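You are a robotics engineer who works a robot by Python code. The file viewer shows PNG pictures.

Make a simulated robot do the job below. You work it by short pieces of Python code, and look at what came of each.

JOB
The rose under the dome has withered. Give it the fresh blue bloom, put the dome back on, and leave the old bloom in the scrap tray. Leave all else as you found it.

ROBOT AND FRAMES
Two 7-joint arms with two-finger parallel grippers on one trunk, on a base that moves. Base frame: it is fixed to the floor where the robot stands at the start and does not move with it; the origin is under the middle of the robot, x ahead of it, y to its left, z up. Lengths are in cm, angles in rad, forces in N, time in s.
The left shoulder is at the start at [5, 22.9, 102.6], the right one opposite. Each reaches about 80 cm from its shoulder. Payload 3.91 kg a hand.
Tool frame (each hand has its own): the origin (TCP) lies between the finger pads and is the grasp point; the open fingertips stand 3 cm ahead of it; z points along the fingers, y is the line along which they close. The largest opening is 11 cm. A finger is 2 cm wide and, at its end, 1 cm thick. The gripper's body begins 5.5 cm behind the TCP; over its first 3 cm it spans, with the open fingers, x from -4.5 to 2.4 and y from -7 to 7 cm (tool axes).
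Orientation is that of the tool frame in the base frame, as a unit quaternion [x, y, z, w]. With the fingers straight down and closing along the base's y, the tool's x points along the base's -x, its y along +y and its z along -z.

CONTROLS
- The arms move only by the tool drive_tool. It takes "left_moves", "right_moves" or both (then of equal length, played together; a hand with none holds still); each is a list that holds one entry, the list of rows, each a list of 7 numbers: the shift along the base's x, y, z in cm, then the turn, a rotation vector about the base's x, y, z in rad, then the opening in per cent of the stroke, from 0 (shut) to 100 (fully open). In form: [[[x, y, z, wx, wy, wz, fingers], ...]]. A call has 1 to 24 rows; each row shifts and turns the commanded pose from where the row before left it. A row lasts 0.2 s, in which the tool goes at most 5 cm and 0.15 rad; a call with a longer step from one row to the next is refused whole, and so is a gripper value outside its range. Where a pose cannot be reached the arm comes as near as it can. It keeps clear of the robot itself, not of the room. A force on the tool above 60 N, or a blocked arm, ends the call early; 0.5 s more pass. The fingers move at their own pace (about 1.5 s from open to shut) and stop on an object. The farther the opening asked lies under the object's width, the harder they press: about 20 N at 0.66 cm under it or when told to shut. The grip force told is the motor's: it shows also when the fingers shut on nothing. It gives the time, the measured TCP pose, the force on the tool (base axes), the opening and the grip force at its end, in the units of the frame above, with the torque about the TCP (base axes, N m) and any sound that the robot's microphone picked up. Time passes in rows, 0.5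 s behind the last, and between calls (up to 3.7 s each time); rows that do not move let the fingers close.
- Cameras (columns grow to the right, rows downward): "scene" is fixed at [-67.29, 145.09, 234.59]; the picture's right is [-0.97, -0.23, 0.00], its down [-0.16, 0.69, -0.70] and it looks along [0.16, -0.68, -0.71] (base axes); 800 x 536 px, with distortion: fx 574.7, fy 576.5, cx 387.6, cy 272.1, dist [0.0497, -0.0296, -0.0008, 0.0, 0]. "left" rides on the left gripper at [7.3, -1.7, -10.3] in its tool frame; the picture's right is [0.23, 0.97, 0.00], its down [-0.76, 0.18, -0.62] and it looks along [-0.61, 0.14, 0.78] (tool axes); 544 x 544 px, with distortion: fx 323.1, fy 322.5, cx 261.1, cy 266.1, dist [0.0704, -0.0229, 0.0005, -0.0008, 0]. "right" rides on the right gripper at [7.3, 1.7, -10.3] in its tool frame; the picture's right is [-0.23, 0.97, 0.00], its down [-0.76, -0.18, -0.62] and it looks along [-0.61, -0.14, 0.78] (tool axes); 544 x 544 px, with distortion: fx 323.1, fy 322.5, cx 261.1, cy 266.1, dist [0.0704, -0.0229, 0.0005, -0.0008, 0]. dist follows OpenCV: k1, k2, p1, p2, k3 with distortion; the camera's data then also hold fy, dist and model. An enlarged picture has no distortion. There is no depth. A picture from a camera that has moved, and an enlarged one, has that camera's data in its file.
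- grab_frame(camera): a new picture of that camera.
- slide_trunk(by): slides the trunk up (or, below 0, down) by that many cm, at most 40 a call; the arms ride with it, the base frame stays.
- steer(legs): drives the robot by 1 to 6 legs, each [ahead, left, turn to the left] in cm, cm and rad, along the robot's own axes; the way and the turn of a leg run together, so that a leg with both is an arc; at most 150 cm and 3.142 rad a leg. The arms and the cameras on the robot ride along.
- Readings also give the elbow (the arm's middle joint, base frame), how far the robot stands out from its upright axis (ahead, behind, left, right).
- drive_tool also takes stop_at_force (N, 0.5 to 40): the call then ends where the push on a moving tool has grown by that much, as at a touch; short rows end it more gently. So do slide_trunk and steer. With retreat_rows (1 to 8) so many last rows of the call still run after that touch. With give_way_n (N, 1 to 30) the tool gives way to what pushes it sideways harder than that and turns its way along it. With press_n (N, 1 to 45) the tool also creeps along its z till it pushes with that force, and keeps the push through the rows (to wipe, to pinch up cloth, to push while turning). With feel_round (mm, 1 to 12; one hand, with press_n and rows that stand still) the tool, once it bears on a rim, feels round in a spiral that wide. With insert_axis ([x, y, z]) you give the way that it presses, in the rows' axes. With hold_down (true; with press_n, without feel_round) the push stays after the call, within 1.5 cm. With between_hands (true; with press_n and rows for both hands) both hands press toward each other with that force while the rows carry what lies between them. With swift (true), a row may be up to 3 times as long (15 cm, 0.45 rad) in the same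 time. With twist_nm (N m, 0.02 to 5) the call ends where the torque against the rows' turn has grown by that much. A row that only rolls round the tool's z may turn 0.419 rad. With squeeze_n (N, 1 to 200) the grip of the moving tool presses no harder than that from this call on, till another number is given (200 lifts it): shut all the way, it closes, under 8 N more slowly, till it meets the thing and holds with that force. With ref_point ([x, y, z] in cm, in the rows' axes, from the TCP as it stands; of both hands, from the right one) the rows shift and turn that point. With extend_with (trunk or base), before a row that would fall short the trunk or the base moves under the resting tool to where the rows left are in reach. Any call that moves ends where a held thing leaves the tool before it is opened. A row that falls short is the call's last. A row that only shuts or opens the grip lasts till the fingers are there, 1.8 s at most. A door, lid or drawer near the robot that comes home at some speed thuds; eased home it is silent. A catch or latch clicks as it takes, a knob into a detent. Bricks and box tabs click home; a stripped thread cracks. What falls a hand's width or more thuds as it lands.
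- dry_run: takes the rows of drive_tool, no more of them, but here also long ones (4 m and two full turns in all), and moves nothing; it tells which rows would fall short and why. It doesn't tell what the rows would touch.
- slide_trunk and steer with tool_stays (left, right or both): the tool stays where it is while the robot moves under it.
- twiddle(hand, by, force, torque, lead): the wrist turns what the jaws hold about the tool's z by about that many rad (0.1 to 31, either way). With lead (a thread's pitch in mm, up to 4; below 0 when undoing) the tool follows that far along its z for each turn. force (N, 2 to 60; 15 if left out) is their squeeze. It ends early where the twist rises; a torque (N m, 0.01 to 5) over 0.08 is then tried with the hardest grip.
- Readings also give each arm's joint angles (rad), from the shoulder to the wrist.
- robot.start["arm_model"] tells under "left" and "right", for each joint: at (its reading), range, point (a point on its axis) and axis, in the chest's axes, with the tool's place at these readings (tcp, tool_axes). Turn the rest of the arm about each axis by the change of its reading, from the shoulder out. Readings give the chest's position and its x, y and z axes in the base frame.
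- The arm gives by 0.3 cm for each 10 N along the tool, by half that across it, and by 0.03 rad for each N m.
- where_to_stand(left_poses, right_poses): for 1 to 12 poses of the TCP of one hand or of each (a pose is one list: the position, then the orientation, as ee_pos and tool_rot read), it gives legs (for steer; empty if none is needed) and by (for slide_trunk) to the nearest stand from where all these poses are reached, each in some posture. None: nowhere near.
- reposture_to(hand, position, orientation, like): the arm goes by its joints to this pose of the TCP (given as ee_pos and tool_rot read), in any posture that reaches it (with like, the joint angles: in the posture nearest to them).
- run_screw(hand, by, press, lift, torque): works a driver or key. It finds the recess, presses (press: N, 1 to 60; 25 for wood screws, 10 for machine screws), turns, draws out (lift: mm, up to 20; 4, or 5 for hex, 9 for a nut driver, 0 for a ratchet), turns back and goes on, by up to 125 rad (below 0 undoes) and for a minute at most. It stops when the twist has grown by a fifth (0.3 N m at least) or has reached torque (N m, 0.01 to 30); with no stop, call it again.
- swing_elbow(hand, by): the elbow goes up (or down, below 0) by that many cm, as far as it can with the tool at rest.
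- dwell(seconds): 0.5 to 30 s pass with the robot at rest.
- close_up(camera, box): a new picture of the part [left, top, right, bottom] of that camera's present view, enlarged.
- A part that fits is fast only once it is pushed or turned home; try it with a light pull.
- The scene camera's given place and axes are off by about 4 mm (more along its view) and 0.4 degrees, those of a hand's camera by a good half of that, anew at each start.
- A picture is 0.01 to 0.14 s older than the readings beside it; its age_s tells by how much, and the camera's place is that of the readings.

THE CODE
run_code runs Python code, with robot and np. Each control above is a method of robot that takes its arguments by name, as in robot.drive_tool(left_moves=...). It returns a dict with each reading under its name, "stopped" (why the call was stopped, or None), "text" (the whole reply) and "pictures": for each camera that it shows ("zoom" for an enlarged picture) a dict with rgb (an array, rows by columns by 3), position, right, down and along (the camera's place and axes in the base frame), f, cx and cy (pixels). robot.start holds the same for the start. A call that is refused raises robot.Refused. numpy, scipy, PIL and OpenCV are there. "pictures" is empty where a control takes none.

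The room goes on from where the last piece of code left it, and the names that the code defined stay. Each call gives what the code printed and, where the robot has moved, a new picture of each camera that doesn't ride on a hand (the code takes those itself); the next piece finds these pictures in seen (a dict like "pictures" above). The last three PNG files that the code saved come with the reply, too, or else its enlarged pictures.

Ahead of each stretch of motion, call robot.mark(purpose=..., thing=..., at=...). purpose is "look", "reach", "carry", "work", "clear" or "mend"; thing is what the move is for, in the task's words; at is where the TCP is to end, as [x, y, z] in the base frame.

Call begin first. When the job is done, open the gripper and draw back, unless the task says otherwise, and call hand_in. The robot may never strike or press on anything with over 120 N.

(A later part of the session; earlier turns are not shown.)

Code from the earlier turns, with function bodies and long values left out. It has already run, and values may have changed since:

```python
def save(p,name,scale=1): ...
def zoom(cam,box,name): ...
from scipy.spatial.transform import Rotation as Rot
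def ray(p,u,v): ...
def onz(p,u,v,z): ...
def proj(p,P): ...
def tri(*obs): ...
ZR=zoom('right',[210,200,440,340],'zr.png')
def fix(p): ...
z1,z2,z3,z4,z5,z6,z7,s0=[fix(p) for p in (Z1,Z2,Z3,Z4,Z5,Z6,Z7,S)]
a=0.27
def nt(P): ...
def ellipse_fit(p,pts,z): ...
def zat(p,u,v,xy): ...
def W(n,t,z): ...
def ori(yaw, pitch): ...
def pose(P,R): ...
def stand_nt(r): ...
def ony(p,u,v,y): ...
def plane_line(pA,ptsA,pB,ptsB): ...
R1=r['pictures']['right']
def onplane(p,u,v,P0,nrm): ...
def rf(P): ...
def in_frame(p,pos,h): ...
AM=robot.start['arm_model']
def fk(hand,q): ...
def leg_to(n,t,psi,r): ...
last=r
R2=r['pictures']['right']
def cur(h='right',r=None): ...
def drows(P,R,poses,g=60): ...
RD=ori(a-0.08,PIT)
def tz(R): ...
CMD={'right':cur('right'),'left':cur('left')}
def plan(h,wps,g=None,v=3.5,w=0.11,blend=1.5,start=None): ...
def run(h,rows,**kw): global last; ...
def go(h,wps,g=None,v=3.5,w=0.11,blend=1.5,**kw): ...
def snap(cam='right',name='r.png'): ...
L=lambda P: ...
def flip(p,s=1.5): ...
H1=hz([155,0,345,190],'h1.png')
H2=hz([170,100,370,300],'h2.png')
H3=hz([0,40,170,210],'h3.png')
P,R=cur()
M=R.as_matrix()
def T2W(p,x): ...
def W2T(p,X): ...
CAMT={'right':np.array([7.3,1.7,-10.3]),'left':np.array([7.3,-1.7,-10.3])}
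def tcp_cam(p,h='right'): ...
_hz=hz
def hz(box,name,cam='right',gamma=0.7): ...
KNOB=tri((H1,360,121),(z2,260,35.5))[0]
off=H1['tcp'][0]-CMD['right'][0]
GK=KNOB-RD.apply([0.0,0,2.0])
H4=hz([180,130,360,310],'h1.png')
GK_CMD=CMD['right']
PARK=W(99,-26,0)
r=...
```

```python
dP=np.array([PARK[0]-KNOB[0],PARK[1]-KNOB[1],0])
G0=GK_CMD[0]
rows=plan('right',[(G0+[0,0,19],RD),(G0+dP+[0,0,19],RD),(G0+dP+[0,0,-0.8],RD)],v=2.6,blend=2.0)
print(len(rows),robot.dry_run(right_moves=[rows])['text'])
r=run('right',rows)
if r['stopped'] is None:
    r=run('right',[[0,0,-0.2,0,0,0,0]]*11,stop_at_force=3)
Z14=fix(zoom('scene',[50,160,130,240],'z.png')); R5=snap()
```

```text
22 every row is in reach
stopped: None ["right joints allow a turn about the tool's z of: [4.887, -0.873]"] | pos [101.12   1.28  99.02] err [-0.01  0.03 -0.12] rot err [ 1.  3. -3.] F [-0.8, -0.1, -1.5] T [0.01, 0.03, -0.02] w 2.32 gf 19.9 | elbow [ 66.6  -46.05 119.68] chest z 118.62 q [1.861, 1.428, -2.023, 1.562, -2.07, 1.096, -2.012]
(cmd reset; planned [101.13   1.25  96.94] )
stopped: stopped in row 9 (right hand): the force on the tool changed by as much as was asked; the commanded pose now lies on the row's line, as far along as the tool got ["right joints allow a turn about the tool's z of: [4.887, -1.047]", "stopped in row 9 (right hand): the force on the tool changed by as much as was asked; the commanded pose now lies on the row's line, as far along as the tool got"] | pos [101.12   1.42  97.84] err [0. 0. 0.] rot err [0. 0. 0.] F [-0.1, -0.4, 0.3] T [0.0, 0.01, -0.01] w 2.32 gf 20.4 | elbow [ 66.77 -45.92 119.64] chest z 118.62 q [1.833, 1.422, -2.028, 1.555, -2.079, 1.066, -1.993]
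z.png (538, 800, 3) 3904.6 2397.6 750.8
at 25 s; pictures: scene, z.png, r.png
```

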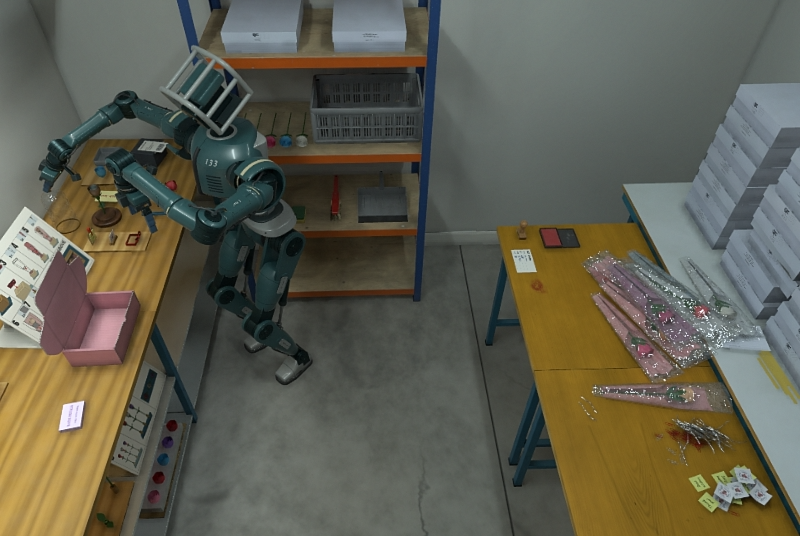

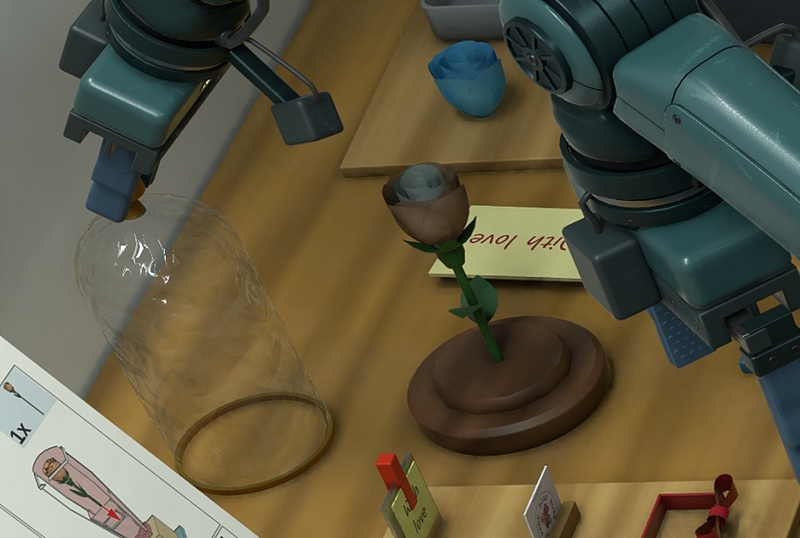

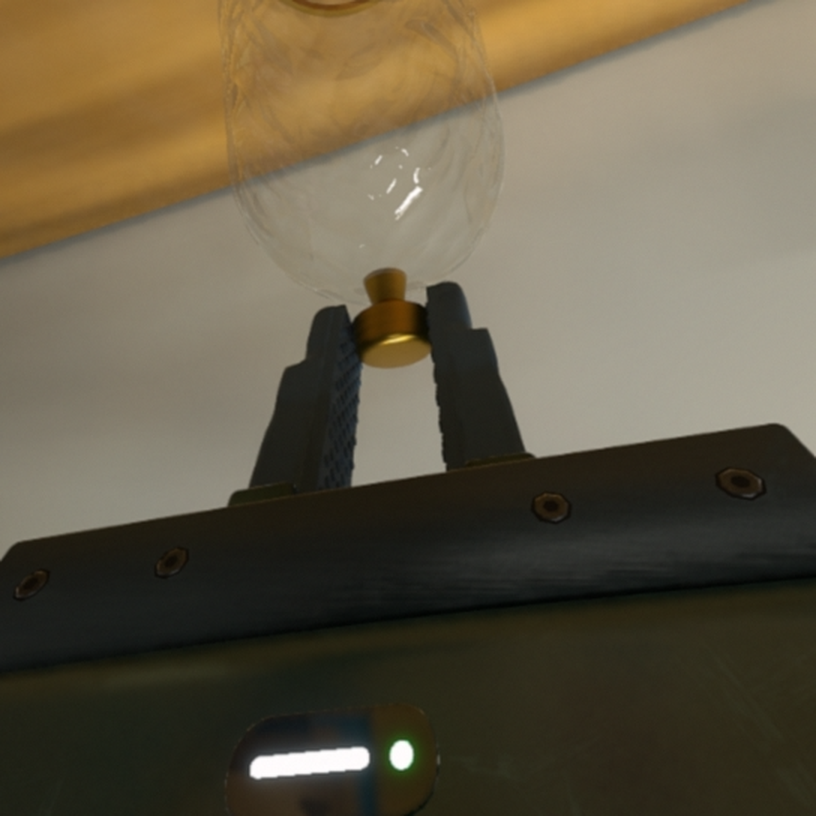

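```python
PARK_CMD=CMD['right']; H6=hz([180,130,360,310],'h1.png')
robot.mark(purpose='clear',thing='dome',at=L(PARK_CMD[0]-4*tz(RD)))
r=run('right',[[0,0,0,0,0,0,40]])
OLD=np.array([89.55,-6.68,91.2]); GB=OLD-RD.apply([0,0,1.3])
robot.mark(purpose='reach',thing='old bloom',at=L(GB))
r=go('right',[(PARK_CMD[0]-3*tz(RD)+[-1.5,-0.3,0],RD),(GB-7*tz(RD),RD)],g=68,v=3)
H7=hz([170,100,370,300],'h1.png'); R6=snap()
Z15=fix(zoom('scene',[50,160,130,240],'z.png'))
```

```text
stopped: None ["right joints allow a turn about the tool's z of: [4.887, -1.047]"] | pos [101.12   1.42  97.84] err [0. 0. 0.] rot err [0. 0. 0.] F [-0.1, -0.1, 0.8] T [0.01, 0.0, 0.0] w 4.41 gf 0.1 | elbow [ 66.77 -45.92 119.64] chest z 118.62 q [1.833, 1.422, -2.028, 1.555, -2.079, 1.066, -1.993]
stopped: None ["right joints allow a turn about the tool's z of: [5.411, -1.222]"] | pos [84.75 -7.74 98.01] err [-0.2  -0.17 -0.04] rot err [-1.  2.  3.] F [-0.4, 0.0, -0.5] T [-0.01, 0.0, 0.03] w 7.6 gf 0.1 | elbow [ 55.03 -55.5  115.47] chest z 118.66 q [1.84, 1.93, -1.972, 2.313, -2.318, 1.344, -1.829]
z.png (538, 800, 3) 3904.6 2397.6 750.8
at 29 s; pictures: scene, h1.png, r.png, z.png
```

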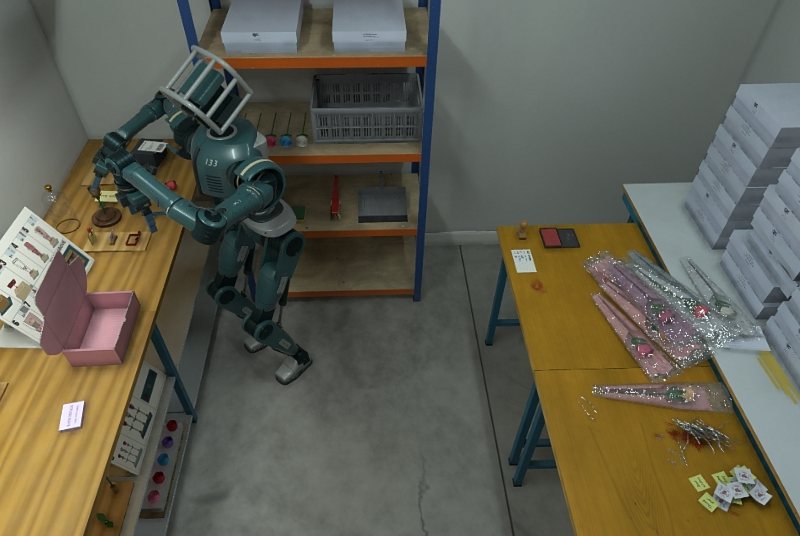

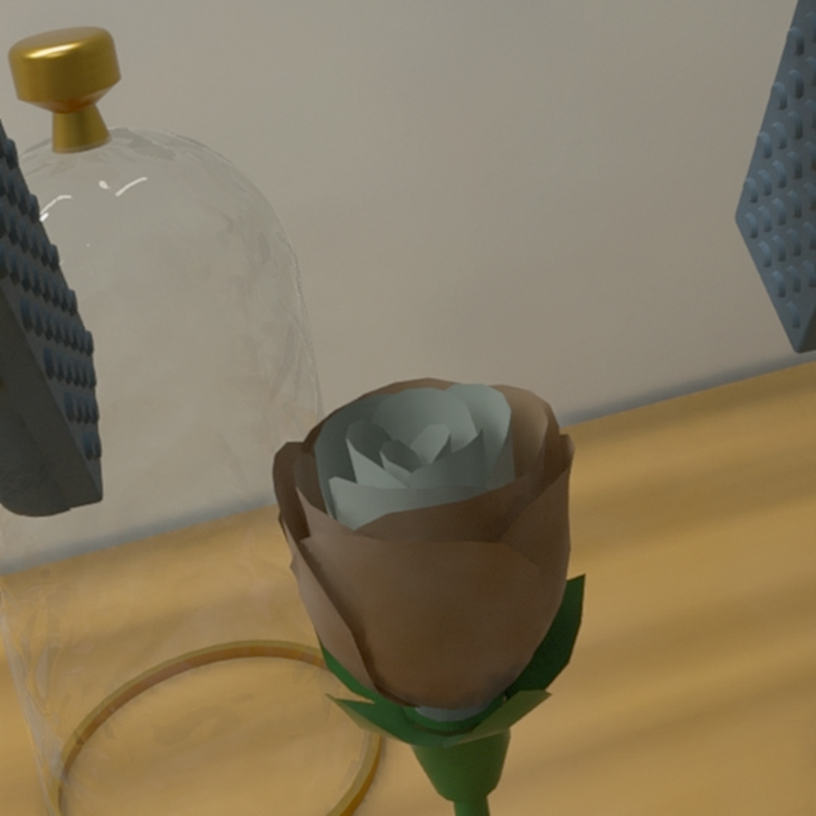

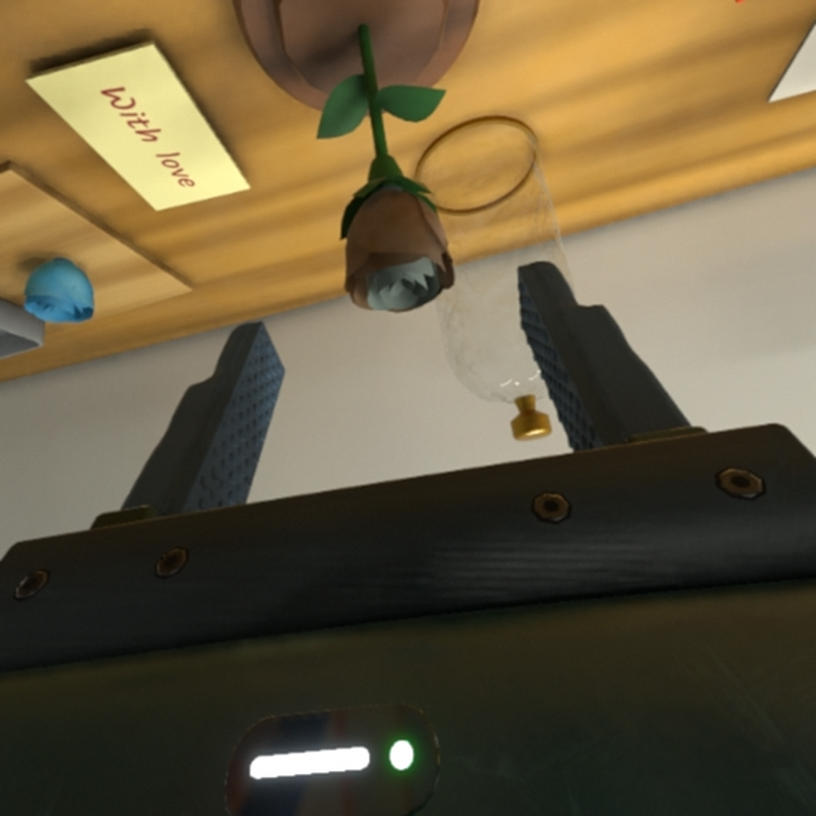

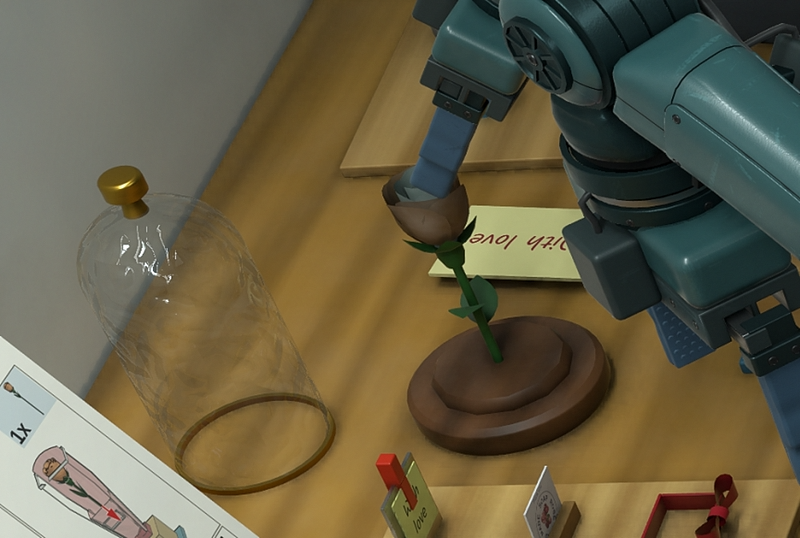

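```python
H8=hz([150,0,330,180],'h1.png'); H9=hz([0,140,100,240],'h2.png')
for nm,o in dict(top=((H7,422,445),(z2,303,122),(H1,414,410)),calyx=((H7,470,795),(z2,345,230),(H1,452,722)),knob=((H7,66,67),(Z15,123,184)),sepal=((H7,585,574),(z2,372,171),(H1,560,517))).items():
    X,res=tri(*o); print(nm,X,np.round(res,2))
AX=np.array([89.57,-6.65])
for uv in [(422,445),(432,560),(447,708),(470,795)]: X=zat(H7,*uv,AX); print(uv,X,W2T(H7,X))
print('width',np.linalg.norm(zat(H7,273,470,AX)-zat(H7,574,445,AX)),np.linalg.norm(zat(H7,296,580,AX)-zat(H7,570,545,AX)))
print(H7['tcp'][0],CMD['right'][0])
```

```text
top [89.51 -6.78 92.84] [0.25 0.17 0.08]
calyx [89.55 -6.62 86.47] [0.16 0.24 0.09]
knob [102.26   1.2   96.01] [0.22 0.22]
sepal [89.66 -8.82 89.44] [0.46 1.08 0.63]
(422, 445) [89.57 -6.69 92.53] [-0.98  0.09  7.26]
(432, 560) [89.56 -6.58 90.61] [0.09 0.2  8.85]
(447, 708) [89.55 -6.46 87.96] [ 1.58  0.31 11.05]
(470, 795) [89.57 -6.61 86.24] [ 2.55  0.17 12.46]
width 4.262976377044104 4.011166044241942
[84.79 -7.71 97.97] [84.95 -7.57 98.05]
at 29 s; pictures: h1.png, h2.png
```

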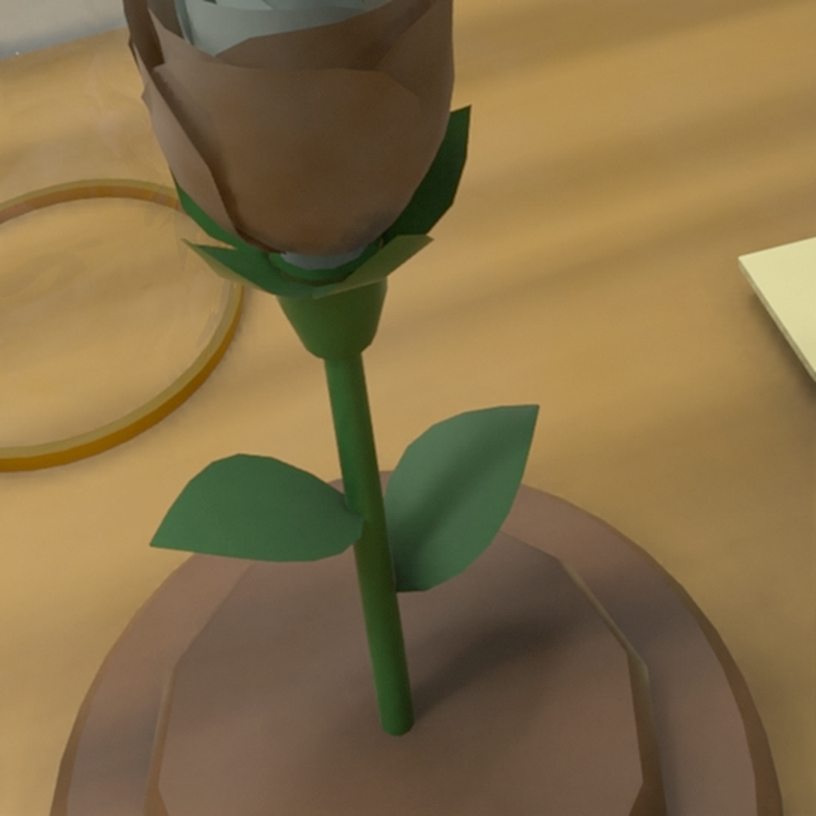

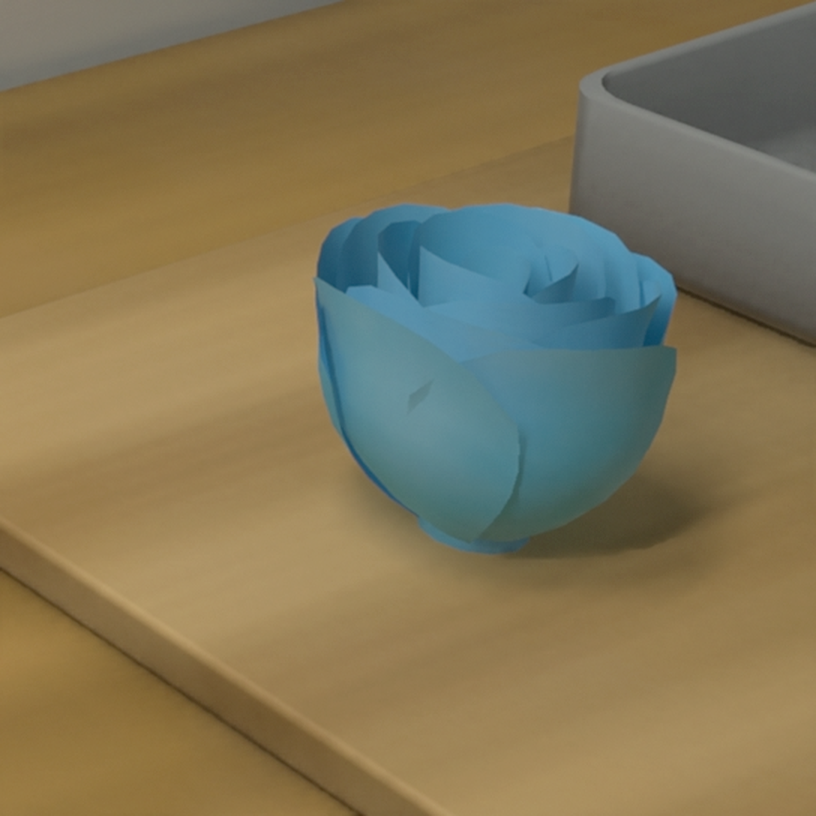

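```python
r=go('right',[(CMD['right'][0]+RD.apply([-0.13,0.16,7.2]),RD)],g=54,v=1.8)
H10=hz([140,90,400,350],'h1.png'); H11=hz([140,0,360,220],'h2.png')
print(H10['tcp'][0],W2T(H10,[89.57,-6.63,91]))
Z16=fix(zoom('scene',[65,165,135,235],'z.png'))
```

```text
stopped: None ["right joints allow a turn about the tool's z of: [4.887, -1.222]"] | pos [89.03 -6.86 92.06] err [ 0.01 -0.24 -0.12] rot err [-1. -6. -2.] F [0.6, -0.5, 0.0] T [-0.02, -0.02, 0.0] w 5.92 gf 0.0 | elbow [ 58.54 -54.02 116.45] chest z 118.66 q [1.801, 1.806, -2.15, 2.105, -2.428, 1.121, -1.738]
[88.91 -6.9  92.19] [0.1  0.14 1.38]
z.png (538, 800, 3) 4462.4 2607.7 820.0
at 31 s; pictures: scene, h1.png, h2.png, z.png
```

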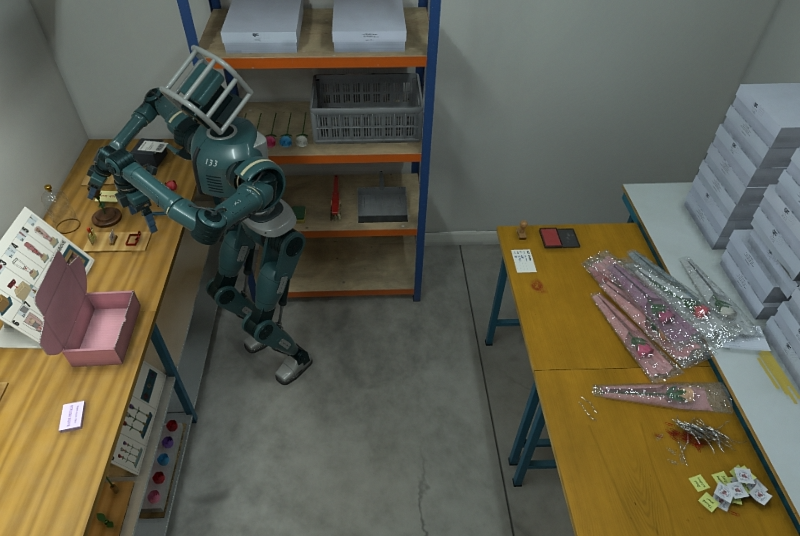

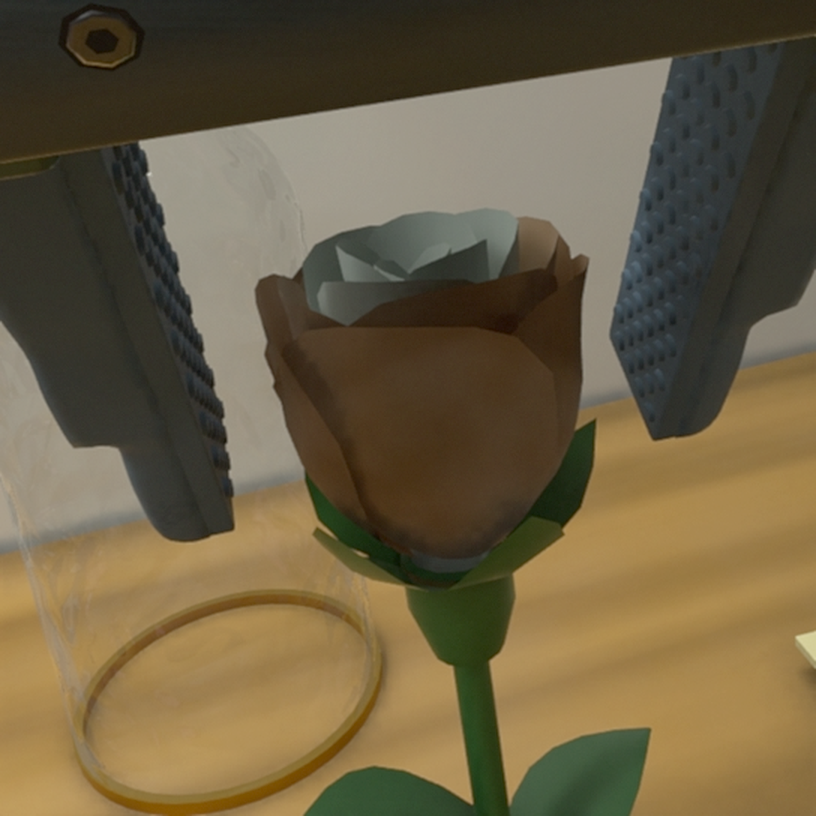

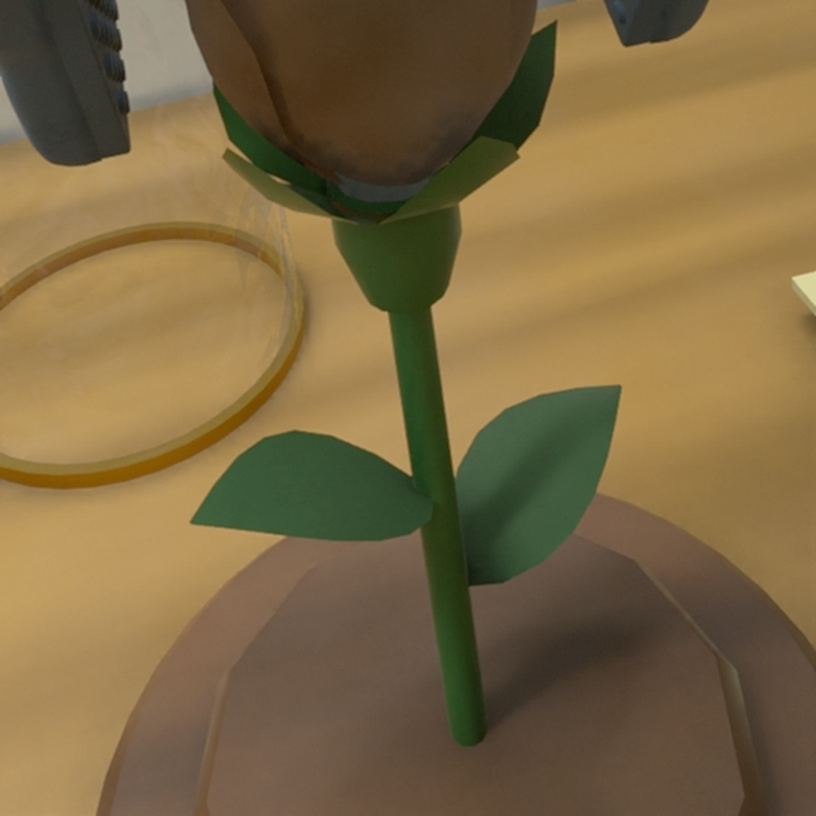

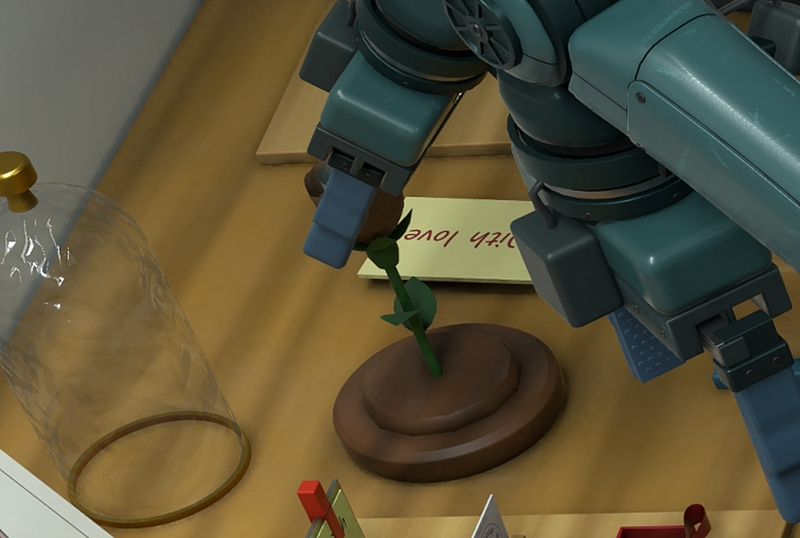

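```python
for uv in [(422,275),(430,385),(450,558),(471,660)]: X=zat(H10,*uv,AX); print(uv,X,W2T(H10,X))
r=run('right',[[0,0,0,0,0,0,0]],squeeze_n=14)
GB_CMD=CMD['right']; GB_MEAS=cur()
H12=hz([140,90,400,350],'h1.png')
robot.mark(purpose='work',thing='old bloom',at=L(GB_CMD[0]+[0,0,4]))
r=run('right',[[0,0,0.14,0,0,0,0]]*5+[[0,0,0,0,0,0,0]]*2)
H13=hz([140,0,360,220],'h2.png'); Z17=fix(zoom('scene',[65,165,135,235],'z.png'))
```

```text
(422, 275) [89.58 -6.74 92.45] [-0.71  0.03  0.18]
(430, 385) [89.57 -6.64 90.9 ] [0.16 0.13 1.46]
(450, 558) [89.57 -6.58 88.22] [1.68 0.2  3.67]
(471, 660) [89.57 -6.67 86.47] [2.69 0.11 5.1 ]
stopped: None ["right joints allow a turn about the tool's z of: [4.887, -1.222]"] | pos [89.02 -6.83 92.08] err [ 0.   -0.21 -0.1 ] rot err [-0. -4.  3.] F [-1.0, 1.7, 0.0] T [-0.04, -0.01, 0.04] w 4.54 gf 12.0 | elbow [ 58.14 -54.1  116.21] chest z 118.66 q [1.799, 1.806, -2.149, 2.105, -2.428, 1.121, -1.738]
stopped: None ["right joints allow a turn about the tool's z of: [5.061, -1.222]"] | pos [89.05 -6.69 92.59] err [ 0.03 -0.07 -0.29] rot err [ 0. -3.  1.] F [-0.4, -0.1, -5.5] T [-0.01, 0.05, -0.04] w 4.54 gf 12.1 | elbow [ 58.14 -54.1  116.21] chest z 118.66 q [1.801, 1.81, -2.129, 2.11, -2.41, 1.136, -1.756]
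z.png (538, 800, 3) 4462.4 2607.7 820.0
at 34 s; pictures: scene, h1.png, h2.png, z.png
```

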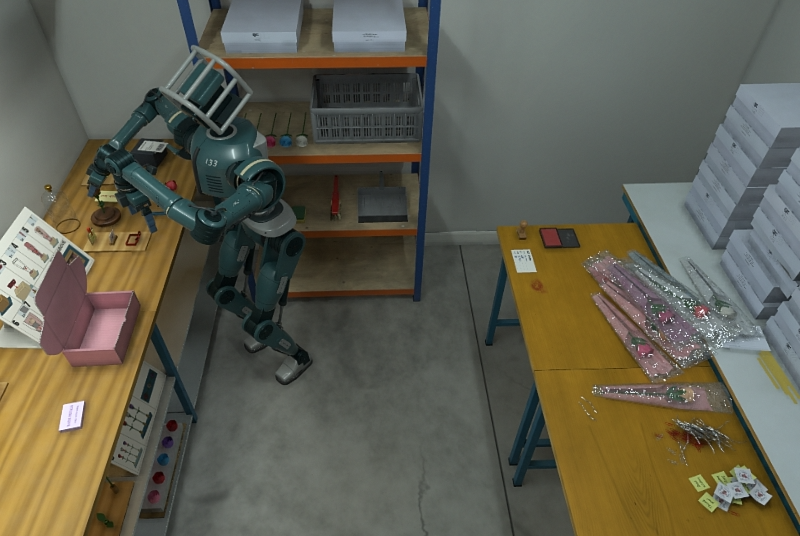

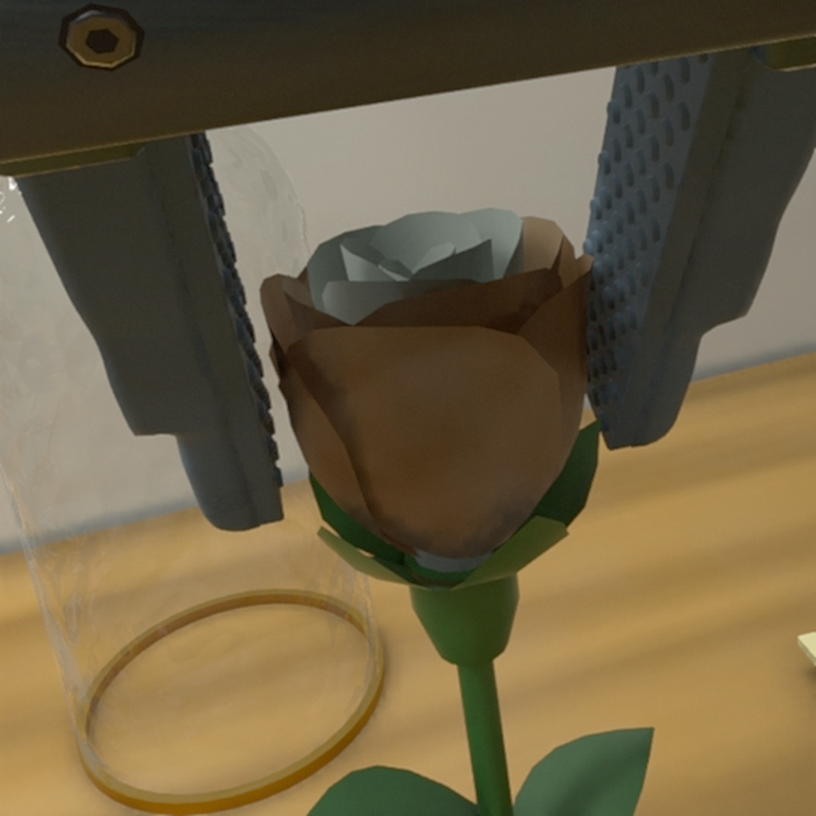

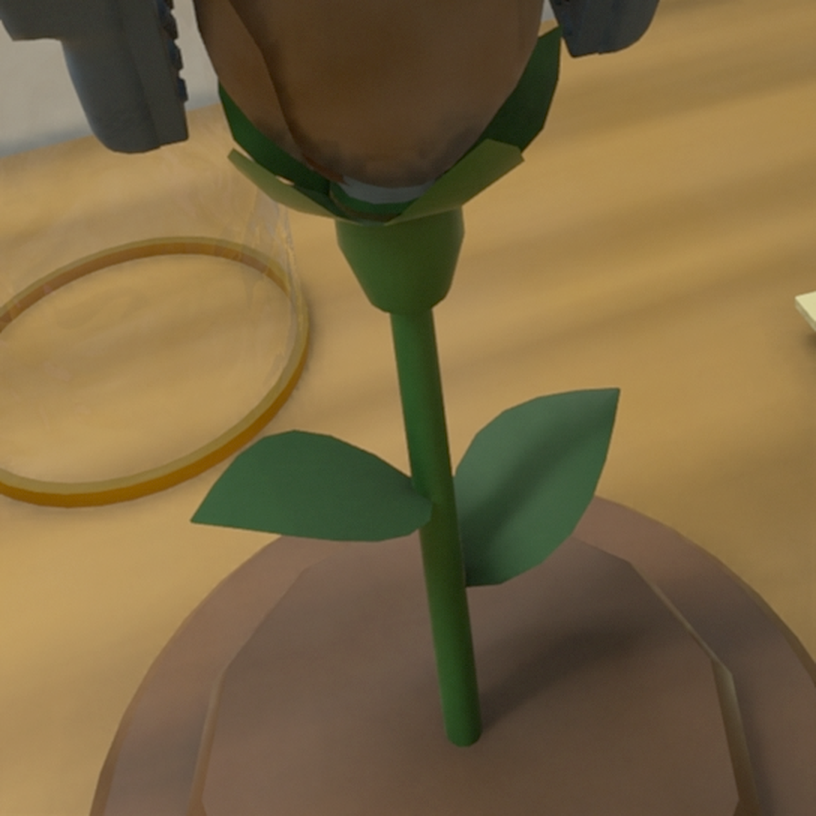

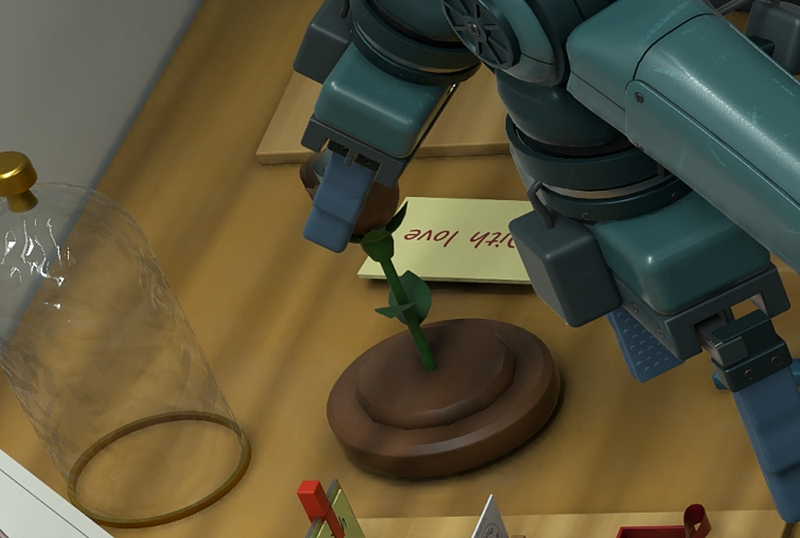

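```python
robot.mark(purpose='mend',thing='base of the rose',at=L(GB_CMD[0]))
r=run('right',[[0,0,-0.15,0,0,0,0]]*4+[[0,0,0,0,0,0,0]]+[[0,0,0,0,0,0,62]])
Z18=fix(zoom('scene',[65,165,135,235],'z.png'))
from scipy.optimize import least_squares
def chestT(n,t,psi,z): return W(n,t,z),Rot.from_rotvec([0,0,psi+a])
def ik(h,P,R,ch,q0,elbow_z=None):
    Pc=ch[1].inv().apply(P-ch[0]); Rc=(ch[1].inv()*R).as_matrix(); lo,hi=np.array(AM[h]['range']).T
    def f(q):
        p,m,pts,_=fk(h,q); e=list(p-Pc)+list(20*Rot.from_matrix(m@Rc.T).as_rotvec())+list(0.05*(q-q0))
        if elbow_z is not None: e.append(0.2*(pts[3][2]+ch[0][2]-elbow_z))
        return e
    s=least_squares(f,np.clip(q0,lo+.02,hi-.02),bounds=(lo+.01,hi-.01)); pts=fk(h,s.x)[2]
    return s.x,np.linalg.norm(s.fun[:6]),np.array([nt(ch[0]+ch[1].apply(p)) for p in pts])
def post_clear(S_,E_):
    c=np.array([39.6,-47.]); s,e=np.array(S_[:2]),np.array(E_[:2]); u=np.clip((c-s)@(e-s)/((e-s)@(e-s)),0,1); return np.linalg.norm(s+u*(e-s)-c)
qR=np.array(last['right_joint angles']); qL=np.array(last['left_joint angles'])
BC=np.array([89.55,-6.6,79.0])
for (n,t,psi,z) in [(22,-14.7,.75,118.6),(22,-14.7,.75,104),(22.8,-15,.42,104),(22.8,-15,.48,102),(22.8,-15,.35,108)]:
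    ch=chestT(n,t,psi,z)
    for ez in (None,z+16,z+21):
        q,e,pts=ik('right',*CMD['right'],ch,qR,ez); print((n,t,psi,z),ez,'R',round(e,2),q,'elbow',pts[3],'post',round(post_clear(pts[1],pts[3]),1))
    for p in (0.8,0.92):
        RL=ori(a-0.52,p); dirL=np.array([np.cos(a-.52),np.sin(a-.52),0]); PL=BC-1.0*dirL-RL.apply([1,0,3])
        q,e,pts=ik('left',PL,RL,ch,qL); print('    L',p,round(e,2),q,'elbow',pts[3],'wd',np.linalg.norm(pts[5]-pts[1]).round(1))
```

```text
stopped: None ["right joints allow a turn about the tool's z of: [4.887, -1.222]"] | pos [89.06 -6.69 92.15] err [ 0.04 -0.07 -0.13] rot err [ 0. -8.  1.] F [-0.2, -0.1, -0.2] T [0.0, 0.0, 0.0] w 6.82 gf 0.1 | elbow [ 58.33 -54.01 116.42] chest z 118.66 q [1.792, 1.803, -2.138, 2.105, -2.423, 1.124, -1.74]
z.png (538, 800, 3) 4462.4 2607.7 820.0
(22, -14.7, 0.75, 118.6) None R 0.0 [ 1.79  1.81 -2.13  2.1  -2.41  1.13 -1.75] elbow [ 58.31 -53.92 116.33] post 11.8
(22, -14.7, 0.75, 118.6) 134.6 R 0.0 [-0.41  2.23 -0.53  2.1  -2.56  0.57 -0.85] elbow [ 64.87 -40.39 134.58] post 17.6
(22, -14.7, 0.75, 118.6) 139.6 R 0.12 [-0.6   2.46 -0.55  2.1  -2.85  0.44 -0.35] elbow [ 65.84 -32.96 136.95] post 18.9
    L 0.8 16.6 [ 0.75 -0.39 -1.57  1.03 -2.65  0.42 -2.79] elbow [33.33  8.46 98.25] wd 55.1
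    L 0.92 15.65 [ 0.73 -0.39 -1.57  1.01 -2.73  0.35 -2.75] elbow [32.91  8.07 97.73] wd 55.3
(22, -14.7, 0.75, 104) None R 0.0 [ 1.99  1.84 -1.77  2.16 -2.09  1.54 -2.03] elbow [ 57.89 -54.12 101.06] post 11.6
(22, -14.7, 0.75, 104) 120 R 0.0 [ 0.38  2.17 -0.64  2.16 -1.83  0.91 -1.76] elbow [ 55.69 -50.43 119.99] post 11.7
(22, -14.7, 0.75, 104) 125 R 0.0 [ 0.18  2.35 -0.61  2.16 -1.77  0.69 -1.69] elbow [ 55.24 -46.19 124.99] post 12.9
    L 0.8 15.53 [ 1.1  -0.39 -1.57  1.2  -2.39  0.52 -2.67] elbow [37.57 12.41 91.38] wd 52.5
    L 0.92 14.4 [ 1.06 -0.39 -1.57  1.2  -2.51  0.47 -2.62] elbow [37.14 12.01 90.28] wd 52.7
(22.8, -15, 0.42, 104) None R 0.0 [ 1.99  1.24 -1.93  1.97 -2.    1.35 -1.87] elbow [ 58.62 -55.48 108.18] post 7.3
(22.8, -15, 0.42, 104) 120 R 0.21 [ 2.48  1.06 -2.56  1.96 -1.86  1.12 -1.77] elbow [ 57.77 -53.56 115.55] post 7.6
(22.8, -15, 0.42, 104) 125 R 0.42 [ 2.47  1.05 -2.56  1.96 -1.85  1.12 -1.76] elbow [ 57.89 -53.28 115.8 ] post 7.7
    L 0.8 5.41 [ 1.28 -0.39 -1.57  0.97 -2.29  0.67 -2.52] elbow [48.03  6.37 96.09] wd 55.9
    L 0.92 4.22 [ 1.24 -0.39 -1.57  0.97 -2.45  0.61 -2.43] elbow [47.68  6.21 94.89] wd 55.8
(22.8, -15, 0.48, 102) None R 0.0 [ 2.05  1.34 -1.91  2.01 -1.98  1.43 -1.91] elbow [ 58.91 -55.53 105.53] post 8.3
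(22.8, -15, 0.48, 102) 118 R 0.36 [ 2.58  1.19 -2.56  1.99 -1.86  1.24 -1.83] elbow [ 58.12 -54.39 111.75] post 8.3
(22.8, -15, 0.48, 102) 123 R 0.62 [ 2.57  1.17 -2.56  1.99 -1.85  1.25 -1.82] elbow [ 58.28 -54.07 112.11] post 8.5
    L 0.8 7.03 [ 1.31 -0.39 -1.57  1.03 -2.26  0.66 -2.53] elbow [46.89  7.94 94.86] wd 55.1
    L 0.92 5.84 [ 1.27 -0.39 -1.57  1.04 -2.42  0.6  -2.44] elbow [46.58  7.78 93.64] wd 55.0
(22.8, -15, 0.35, 108) None R 0.0 [ 1.88  1.12 -1.95  1.92 -2.07  1.25 -1.8 ] elbow [ 58.51 -55.11 111.96] post 6.4
(22.8, -15, 0.35, 108) 124 R 0.13 [ 2.33  0.92 -2.56  1.91 -1.91  0.97 -1.66] elbow [ 58.14 -51.95 120.31] post 7.2
(22.8, -15, 0.35, 108) 129 R 0.3 [ 2.33  0.91 -2.56  1.91 -1.9   0.97 -1.66] elbow [ 58.21 -51.74 120.46] post 7.3
    L 0.8 3.78 [ 1.21 -0.39 -1.57  0.87 -2.36  0.67 -2.51] elbow [48.87  4.33 98.19] wd 57.0
    L 0.92 2.62 [ 1.17 -0.39 -1.57  0.88 -2.53  0.6  -2.41] elbow [48.43  4.17 97.03] wd 56.9
at 36 s; pictures: scene, z.png
```

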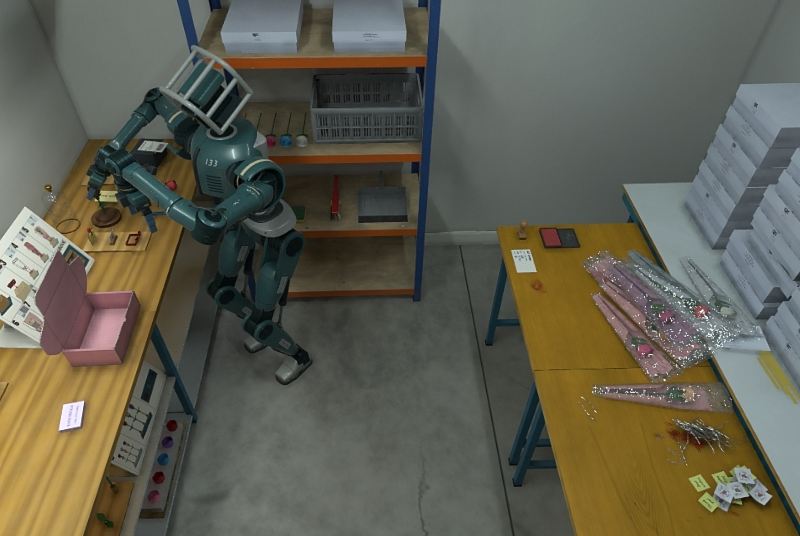

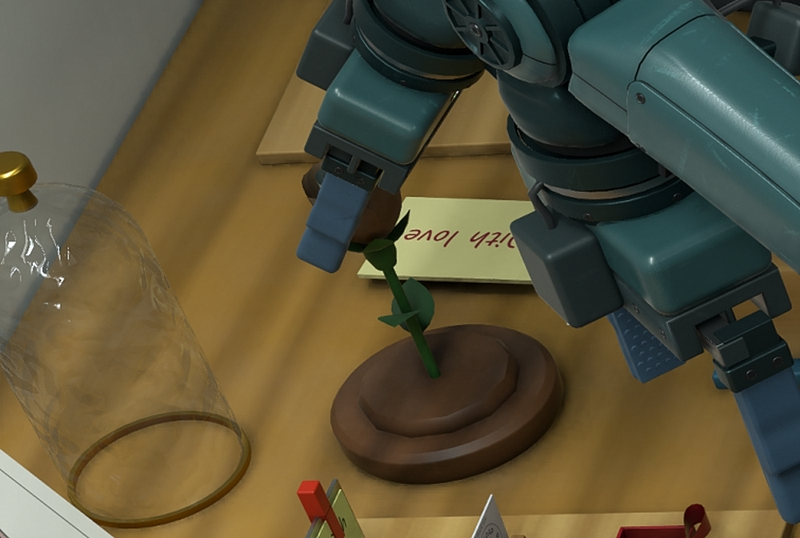

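```python
clip=tri((R2,196/1.5,222/1.5),(z5,65,349),(R1,268/1.5,414/1.5)); print('clip',nt(clip[0]),clip[1])
for uv in [(207,357),(187,397)]: print('small card',nt(onplane(z5,*uv,W(77.6,0,0),W(1,0,0))))
for uv in [(85,345),(60,393)]: print('green card',nt(onplane(z5,*uv,W(85.3,0,0),W(1,0,0))))
print('bow',nt(onplane(z5,364,364,W(68,0,0),W(1,0,0))))
print('holders',nt(onz(z5,210,425,77.5)),nt(onz(R2,228/1.5,141/1.5,77.5)),nt(onz(R2,207/1.5,204/1.5,77.)),nt(onz(z5,100,428,77)))
from scipy.spatial import cKDTree
def boxpts(x,y,z,s=1.5):
    g=np.stack(np.meshgrid(*[np.linspace(l,h,max(2,int((h-l)/s)+1)) for l,h in (x,y,z)],indexing='ij'),-1)
    m=np.ones(g.shape[:3],bool); m[1:-1,1:-1,1:-1]=False; return g[m]
def sph(c,r_,n=120):
    i=np.arange(n)+.5; ph=np.arccos(1-2*i/n); th=np.pi*(1+5**.5)*i
    return np.array(c)+r_*np.c_[np.cos(th)*np.sin(ph),np.sin(th)*np.sin(ph),np.cos(ph)]
def handpts(h,w):
    sy=1 if h=='right' else -1
    return np.vstack([boxpts((-1,1),(w/2,w/2+1.5),(-5.5,3)),boxpts((-1,1),(-w/2-1.5,-w/2),(-5.5,3)),boxpts((-2.5,2.5),(-7,7),(-12,-5.5)),boxpts((-5,-2.5),(-4,4),(-12,-6.5)),sph([0,0,-14],4),sph([0,0,-19],5.5),sph([8.1,1.9*sy,-11.3],2.3,60),boxpts((3,7),(sy*1.2-.8,sy*1.2+.8),(-14,-12))])
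HP={'right':handpts('right',6.8),'left':handpts('left',3.0)}
def ntbox(n,t,z): B=boxpts(n,t,z); return np.array([W(*p) for p in B])
OBS=np.vstack([ntbox((84.5,86.5),(-18.5,-13),(76,83.5)),ntbox((76,78.5),(-18.5,-13),(76,82)),ntbox((66.5,72.5),(-19.5,-13),(76,80)),ntbox((59.5,69.5),(-42,-33),(76,83)),ntbox((64,88),(-21.5,-10),(76,77))])
OT=cKDTree(OBS); RTr=cKDTree(CMD['right'][0]+RD.apply(HP['right']))
def leftpose(yw,p,d):
    RL=ori(a+yw,p); return BC-d*np.array([np.cos(a+yw),np.sin(a+yw),0])-RL.apply([1,0,3]),RL
for yw in (-0.5,-0.7,-0.9,-1.1):
    for p in (0.7,0.8,0.9,1.0):
        PL,RL=leftpose(yw,p,2.3); X=PL+RL.apply(HP['left'])
        print(yw,p,'hands',RTr.query(X)[0].min().round(1),'items',OT.query(X)[0].min().round(1),'wrist',nt(PL-19*tz(RL)))
```

```text
clip [ 84.57 -15.37  84.15] [0.1357348570801925, 0.261156385634342, 0.28791840253049555]
small card [ 77.6  -18.21  80.88]
small card [ 77.6  -14.05  81.08]
green card [ 85.3  -18.45  81.97]
green card [ 85.3  -13.57  82.12]
bow [ 68.   -19.05  79.19]
holders [ 77.65 -15.2   77.5 ] [ 77.19 -15.98  77.5 ] [ 85.23 -16.18  77.  ] [ 85.23 -15.72  77.  ]
-0.5 0.7 hands 0.4 items 3.3 wrist [ 70.76 -22.72  96.47]
-0.5 0.8 hands 0.2 items 2.4 wrist [ 69.29 -21.91  95.04]
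-0.5 0.9 hands 0.6 items 1.6 wrist [ 67.95 -21.18  93.46]
-0.5 1.0 hands 2.1 items 0.9 wrist [ 66.75 -20.53  91.73]
-0.7 0.7 hands 0.3 items 2.6 wrist [ 72.53 -20.13  96.47]
-0.7 0.8 hands 0.7 items 1.8 wrist [ 71.25 -19.05  95.04]
-0.7 0.9 hands 2.2 items 0.5 wrist [ 70.08 -18.06  93.46]
-0.7 1.0 hands 3.2 items 0.2 wrist [ 69.04 -17.19  91.73]
-0.9 0.7 hands 0.5 items 1.1 wrist [ 74.78 -17.94  96.47]
-0.9 0.8 hands 1.3 items 0.5 wrist [ 73.74 -16.63  95.04]
-0.9 0.9 hands 2.3 items 0.4 wrist [ 72.79 -15.43  93.46]
-0.9 1.0 hands 3.4 items 0.2 wrist [ 71.94 -14.37  91.73]
-1.1 0.7 hands 0.7 items 1.2 wrist [ 77.42 -16.25  96.47]
-1.1 0.8 hands 0.9 items 0.4 wrist [ 76.66 -14.75  95.04]
-1.1 0.9 hands 1.8 items 0.4 wrist [ 75.97 -13.39  93.46]
-1.1 1.0 hands 2.9 items 0.3 wrist [ 75.35 -12.18  91.73]
at 36 s; pictures: none, as the robot has not moved
```

```python
BLM=np.array([89.6,-6.5,91.0])
OBS=np.vstack([ntbox((84.5,86.3),(-18.6,-13),(76,82.2)),ntbox((84,86),(-16.3,-14.7),(82,84.4)),ntbox((76.5,78.5),(-18.5,-13),(76,81.2)),ntbox((66.5,72.5),(-19.5,-13),(76,79.4)),ntbox((59.5,69.5),(-42,-33),(76,83)),ntbox((64,88),(-21.5,-10),(76,77))]); OT=cKDTree(OBS)
for (ry,rp) in ((-0.08,0.08),(0.3,0.08),(0.6,0.1)):
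    RR=ori(a+ry,rp); PR=BLM-RR.apply([0,0,1.3]); T_=cKDTree(PR+RR.apply(HP['right']))
    for yw,p in ((-0.4,0.7),(-0.4,0.8),(-0.5,0.7),(-0.5,0.8),(-0.6,0.7),(-0.6,0.8)):
        PL,RL=leftpose(yw,p,2.3); X=PL+RL.apply(HP['left'])
        print(ry,rp,'|',yw,p,'hands',T_.query(X)[0].min().round(1),'items',OT.query(X)[0].min().round(1),'bloom',(np.linalg.norm(X-BLM,axis=1).min()-2.5).round(1))
RR=ori(a+0.3,0.08); PR=BLM-RR.apply([0,0,1.3])
for (n,t,psi,z) in [(22.8,-8,-.08,118.6),(22.8,-8,-.08,112),(22.8,-9,-.03,112),(22.8,-10,0,110)]:
    ch=chestT(n,t,psi,z)
    q,e,pts=ik('right',PR,RR,ch,qR,z); print((n,t,psi,z),'R',round(e,2),q,'elbow',pts[3],'post',round(post_clear(pts[1],pts[3]),1),'wd',np.linalg.norm(pts[5]-pts[1]).round(1))
    PL,RL=leftpose(-0.52,0.77,2.3)
    q,e,pts=ik('left',PL,RL,ch,qL); print('    L',round(e,2),q,'elbow',pts[3],'wd',np.linalg.norm(pts[5]-pts[1]).round(1))
print(robot.where_to_stand(left_poses=[pose(PL,RL)],right_poses=[pose(PR,RR)])['text'])
print(leg_to(22.8,-8.5,-0.06,last))
```

```text
-0.08 0.08 | -0.4 0.7 hands 1.6 items 3.8 bloom 1.5
-0.08 0.08 | -0.4 0.8 hands 2.7 items 3.1 bloom 2.6
-0.08 0.08 | -0.5 0.7 hands 1.2 items 3.9 bloom 1.5
-0.08 0.08 | -0.5 0.8 hands 2.3 items 3.1 bloom 2.6
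-0.08 0.08 | -0.6 0.7 hands 1.0 items 4.2 bloom 1.5
-0.08 0.08 | -0.6 0.8 hands 1.9 items 2.8 bloom 2.6
0.3 0.08 | -0.4 0.7 hands 1.1 items 3.8 bloom 1.5
0.3 0.08 | -0.4 0.8 hands 1.5 items 3.1 bloom 2.6
0.3 0.08 | -0.5 0.7 hands 1.0 items 3.9 bloom 1.5
0.3 0.08 | -0.5 0.8 hands 1.2 items 3.1 bloom 2.6
0.3 0.08 | -0.6 0.7 hands 0.8 items 4.2 bloom 1.5
0.3 0.08 | -0.6 0.8 hands 0.9 items 2.8 bloom 2.6
0.6 0.1 | -0.4 0.7 hands 0.9 items 3.8 bloom 1.5
0.6 0.1 | -0.4 0.8 hands 0.9 items 3.1 bloom 2.6
0.6 0.1 | -0.5 0.7 hands 0.9 items 3.9 bloom 1.5
0.6 0.1 | -0.5 0.8 hands 1.1 items 3.1 bloom 2.6
0.6 0.1 | -0.6 0.7 hands 0.7 items 4.2 bloom 1.5
0.6 0.1 | -0.6 0.8 hands 0.8 items 2.8 bloom 2.6
(22.8, -8, -0.08, 118.6) R 0.31 [ 1.57  0.3  -1.89  0.85 -1.37  1.25 -2.99] elbow [ 55.41 -41.07 117.94] post 10.6 wd 57.3
    L 0.0 [ 1.21 -0.28 -1.9   0.67 -2.36  0.61 -2.06] elbow [ 55.76   1.8  107.55] wd 58.9
(22.8, -8, -0.08, 112) R 0.02 [ 1.57  0.33 -1.61  0.86 -1.56  1.46 -2.99] elbow [ 55.15 -41.82 112.  ] post 10.2 wd 57.1
    L 0.0 [ 1.34 -0.19 -1.82  0.9  -2.33  0.76 -2.05] elbow [ 58.     4.26 104.5 ] wd 56.7
(22.8, -9, -0.03, 112) R 0.0 [ 1.57  0.42 -1.61  0.96 -1.57  1.47 -2.93] elbow [ 55.95 -43.59 112.  ] post 9.2 wd 56.0
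    L 0.0 [ 1.33 -0.24 -1.83  0.87 -2.3   0.74 -2.1 ] elbow [ 56.92   3.75 104.47] wd 57.0
(22.8, -10, 0, 110) R 0.0 [ 1.57  0.45 -1.52  1.01 -1.62  1.54 -2.89] elbow [ 56.53 -44.71 110.  ] post 8.6 wd 55.3
    L 0.0 [ 1.37 -0.23 -1.8   0.92 -2.28  0.76 -2.13] elbow [ 56.86   4.04 103.51] wd 56.5
legs: [[0.0, 0.0, -0.524]]
by: -20.0
[2.9972704910335217, 5.708350477121409, -0.8088006890422803]
at 36 s; pictures: scene
```

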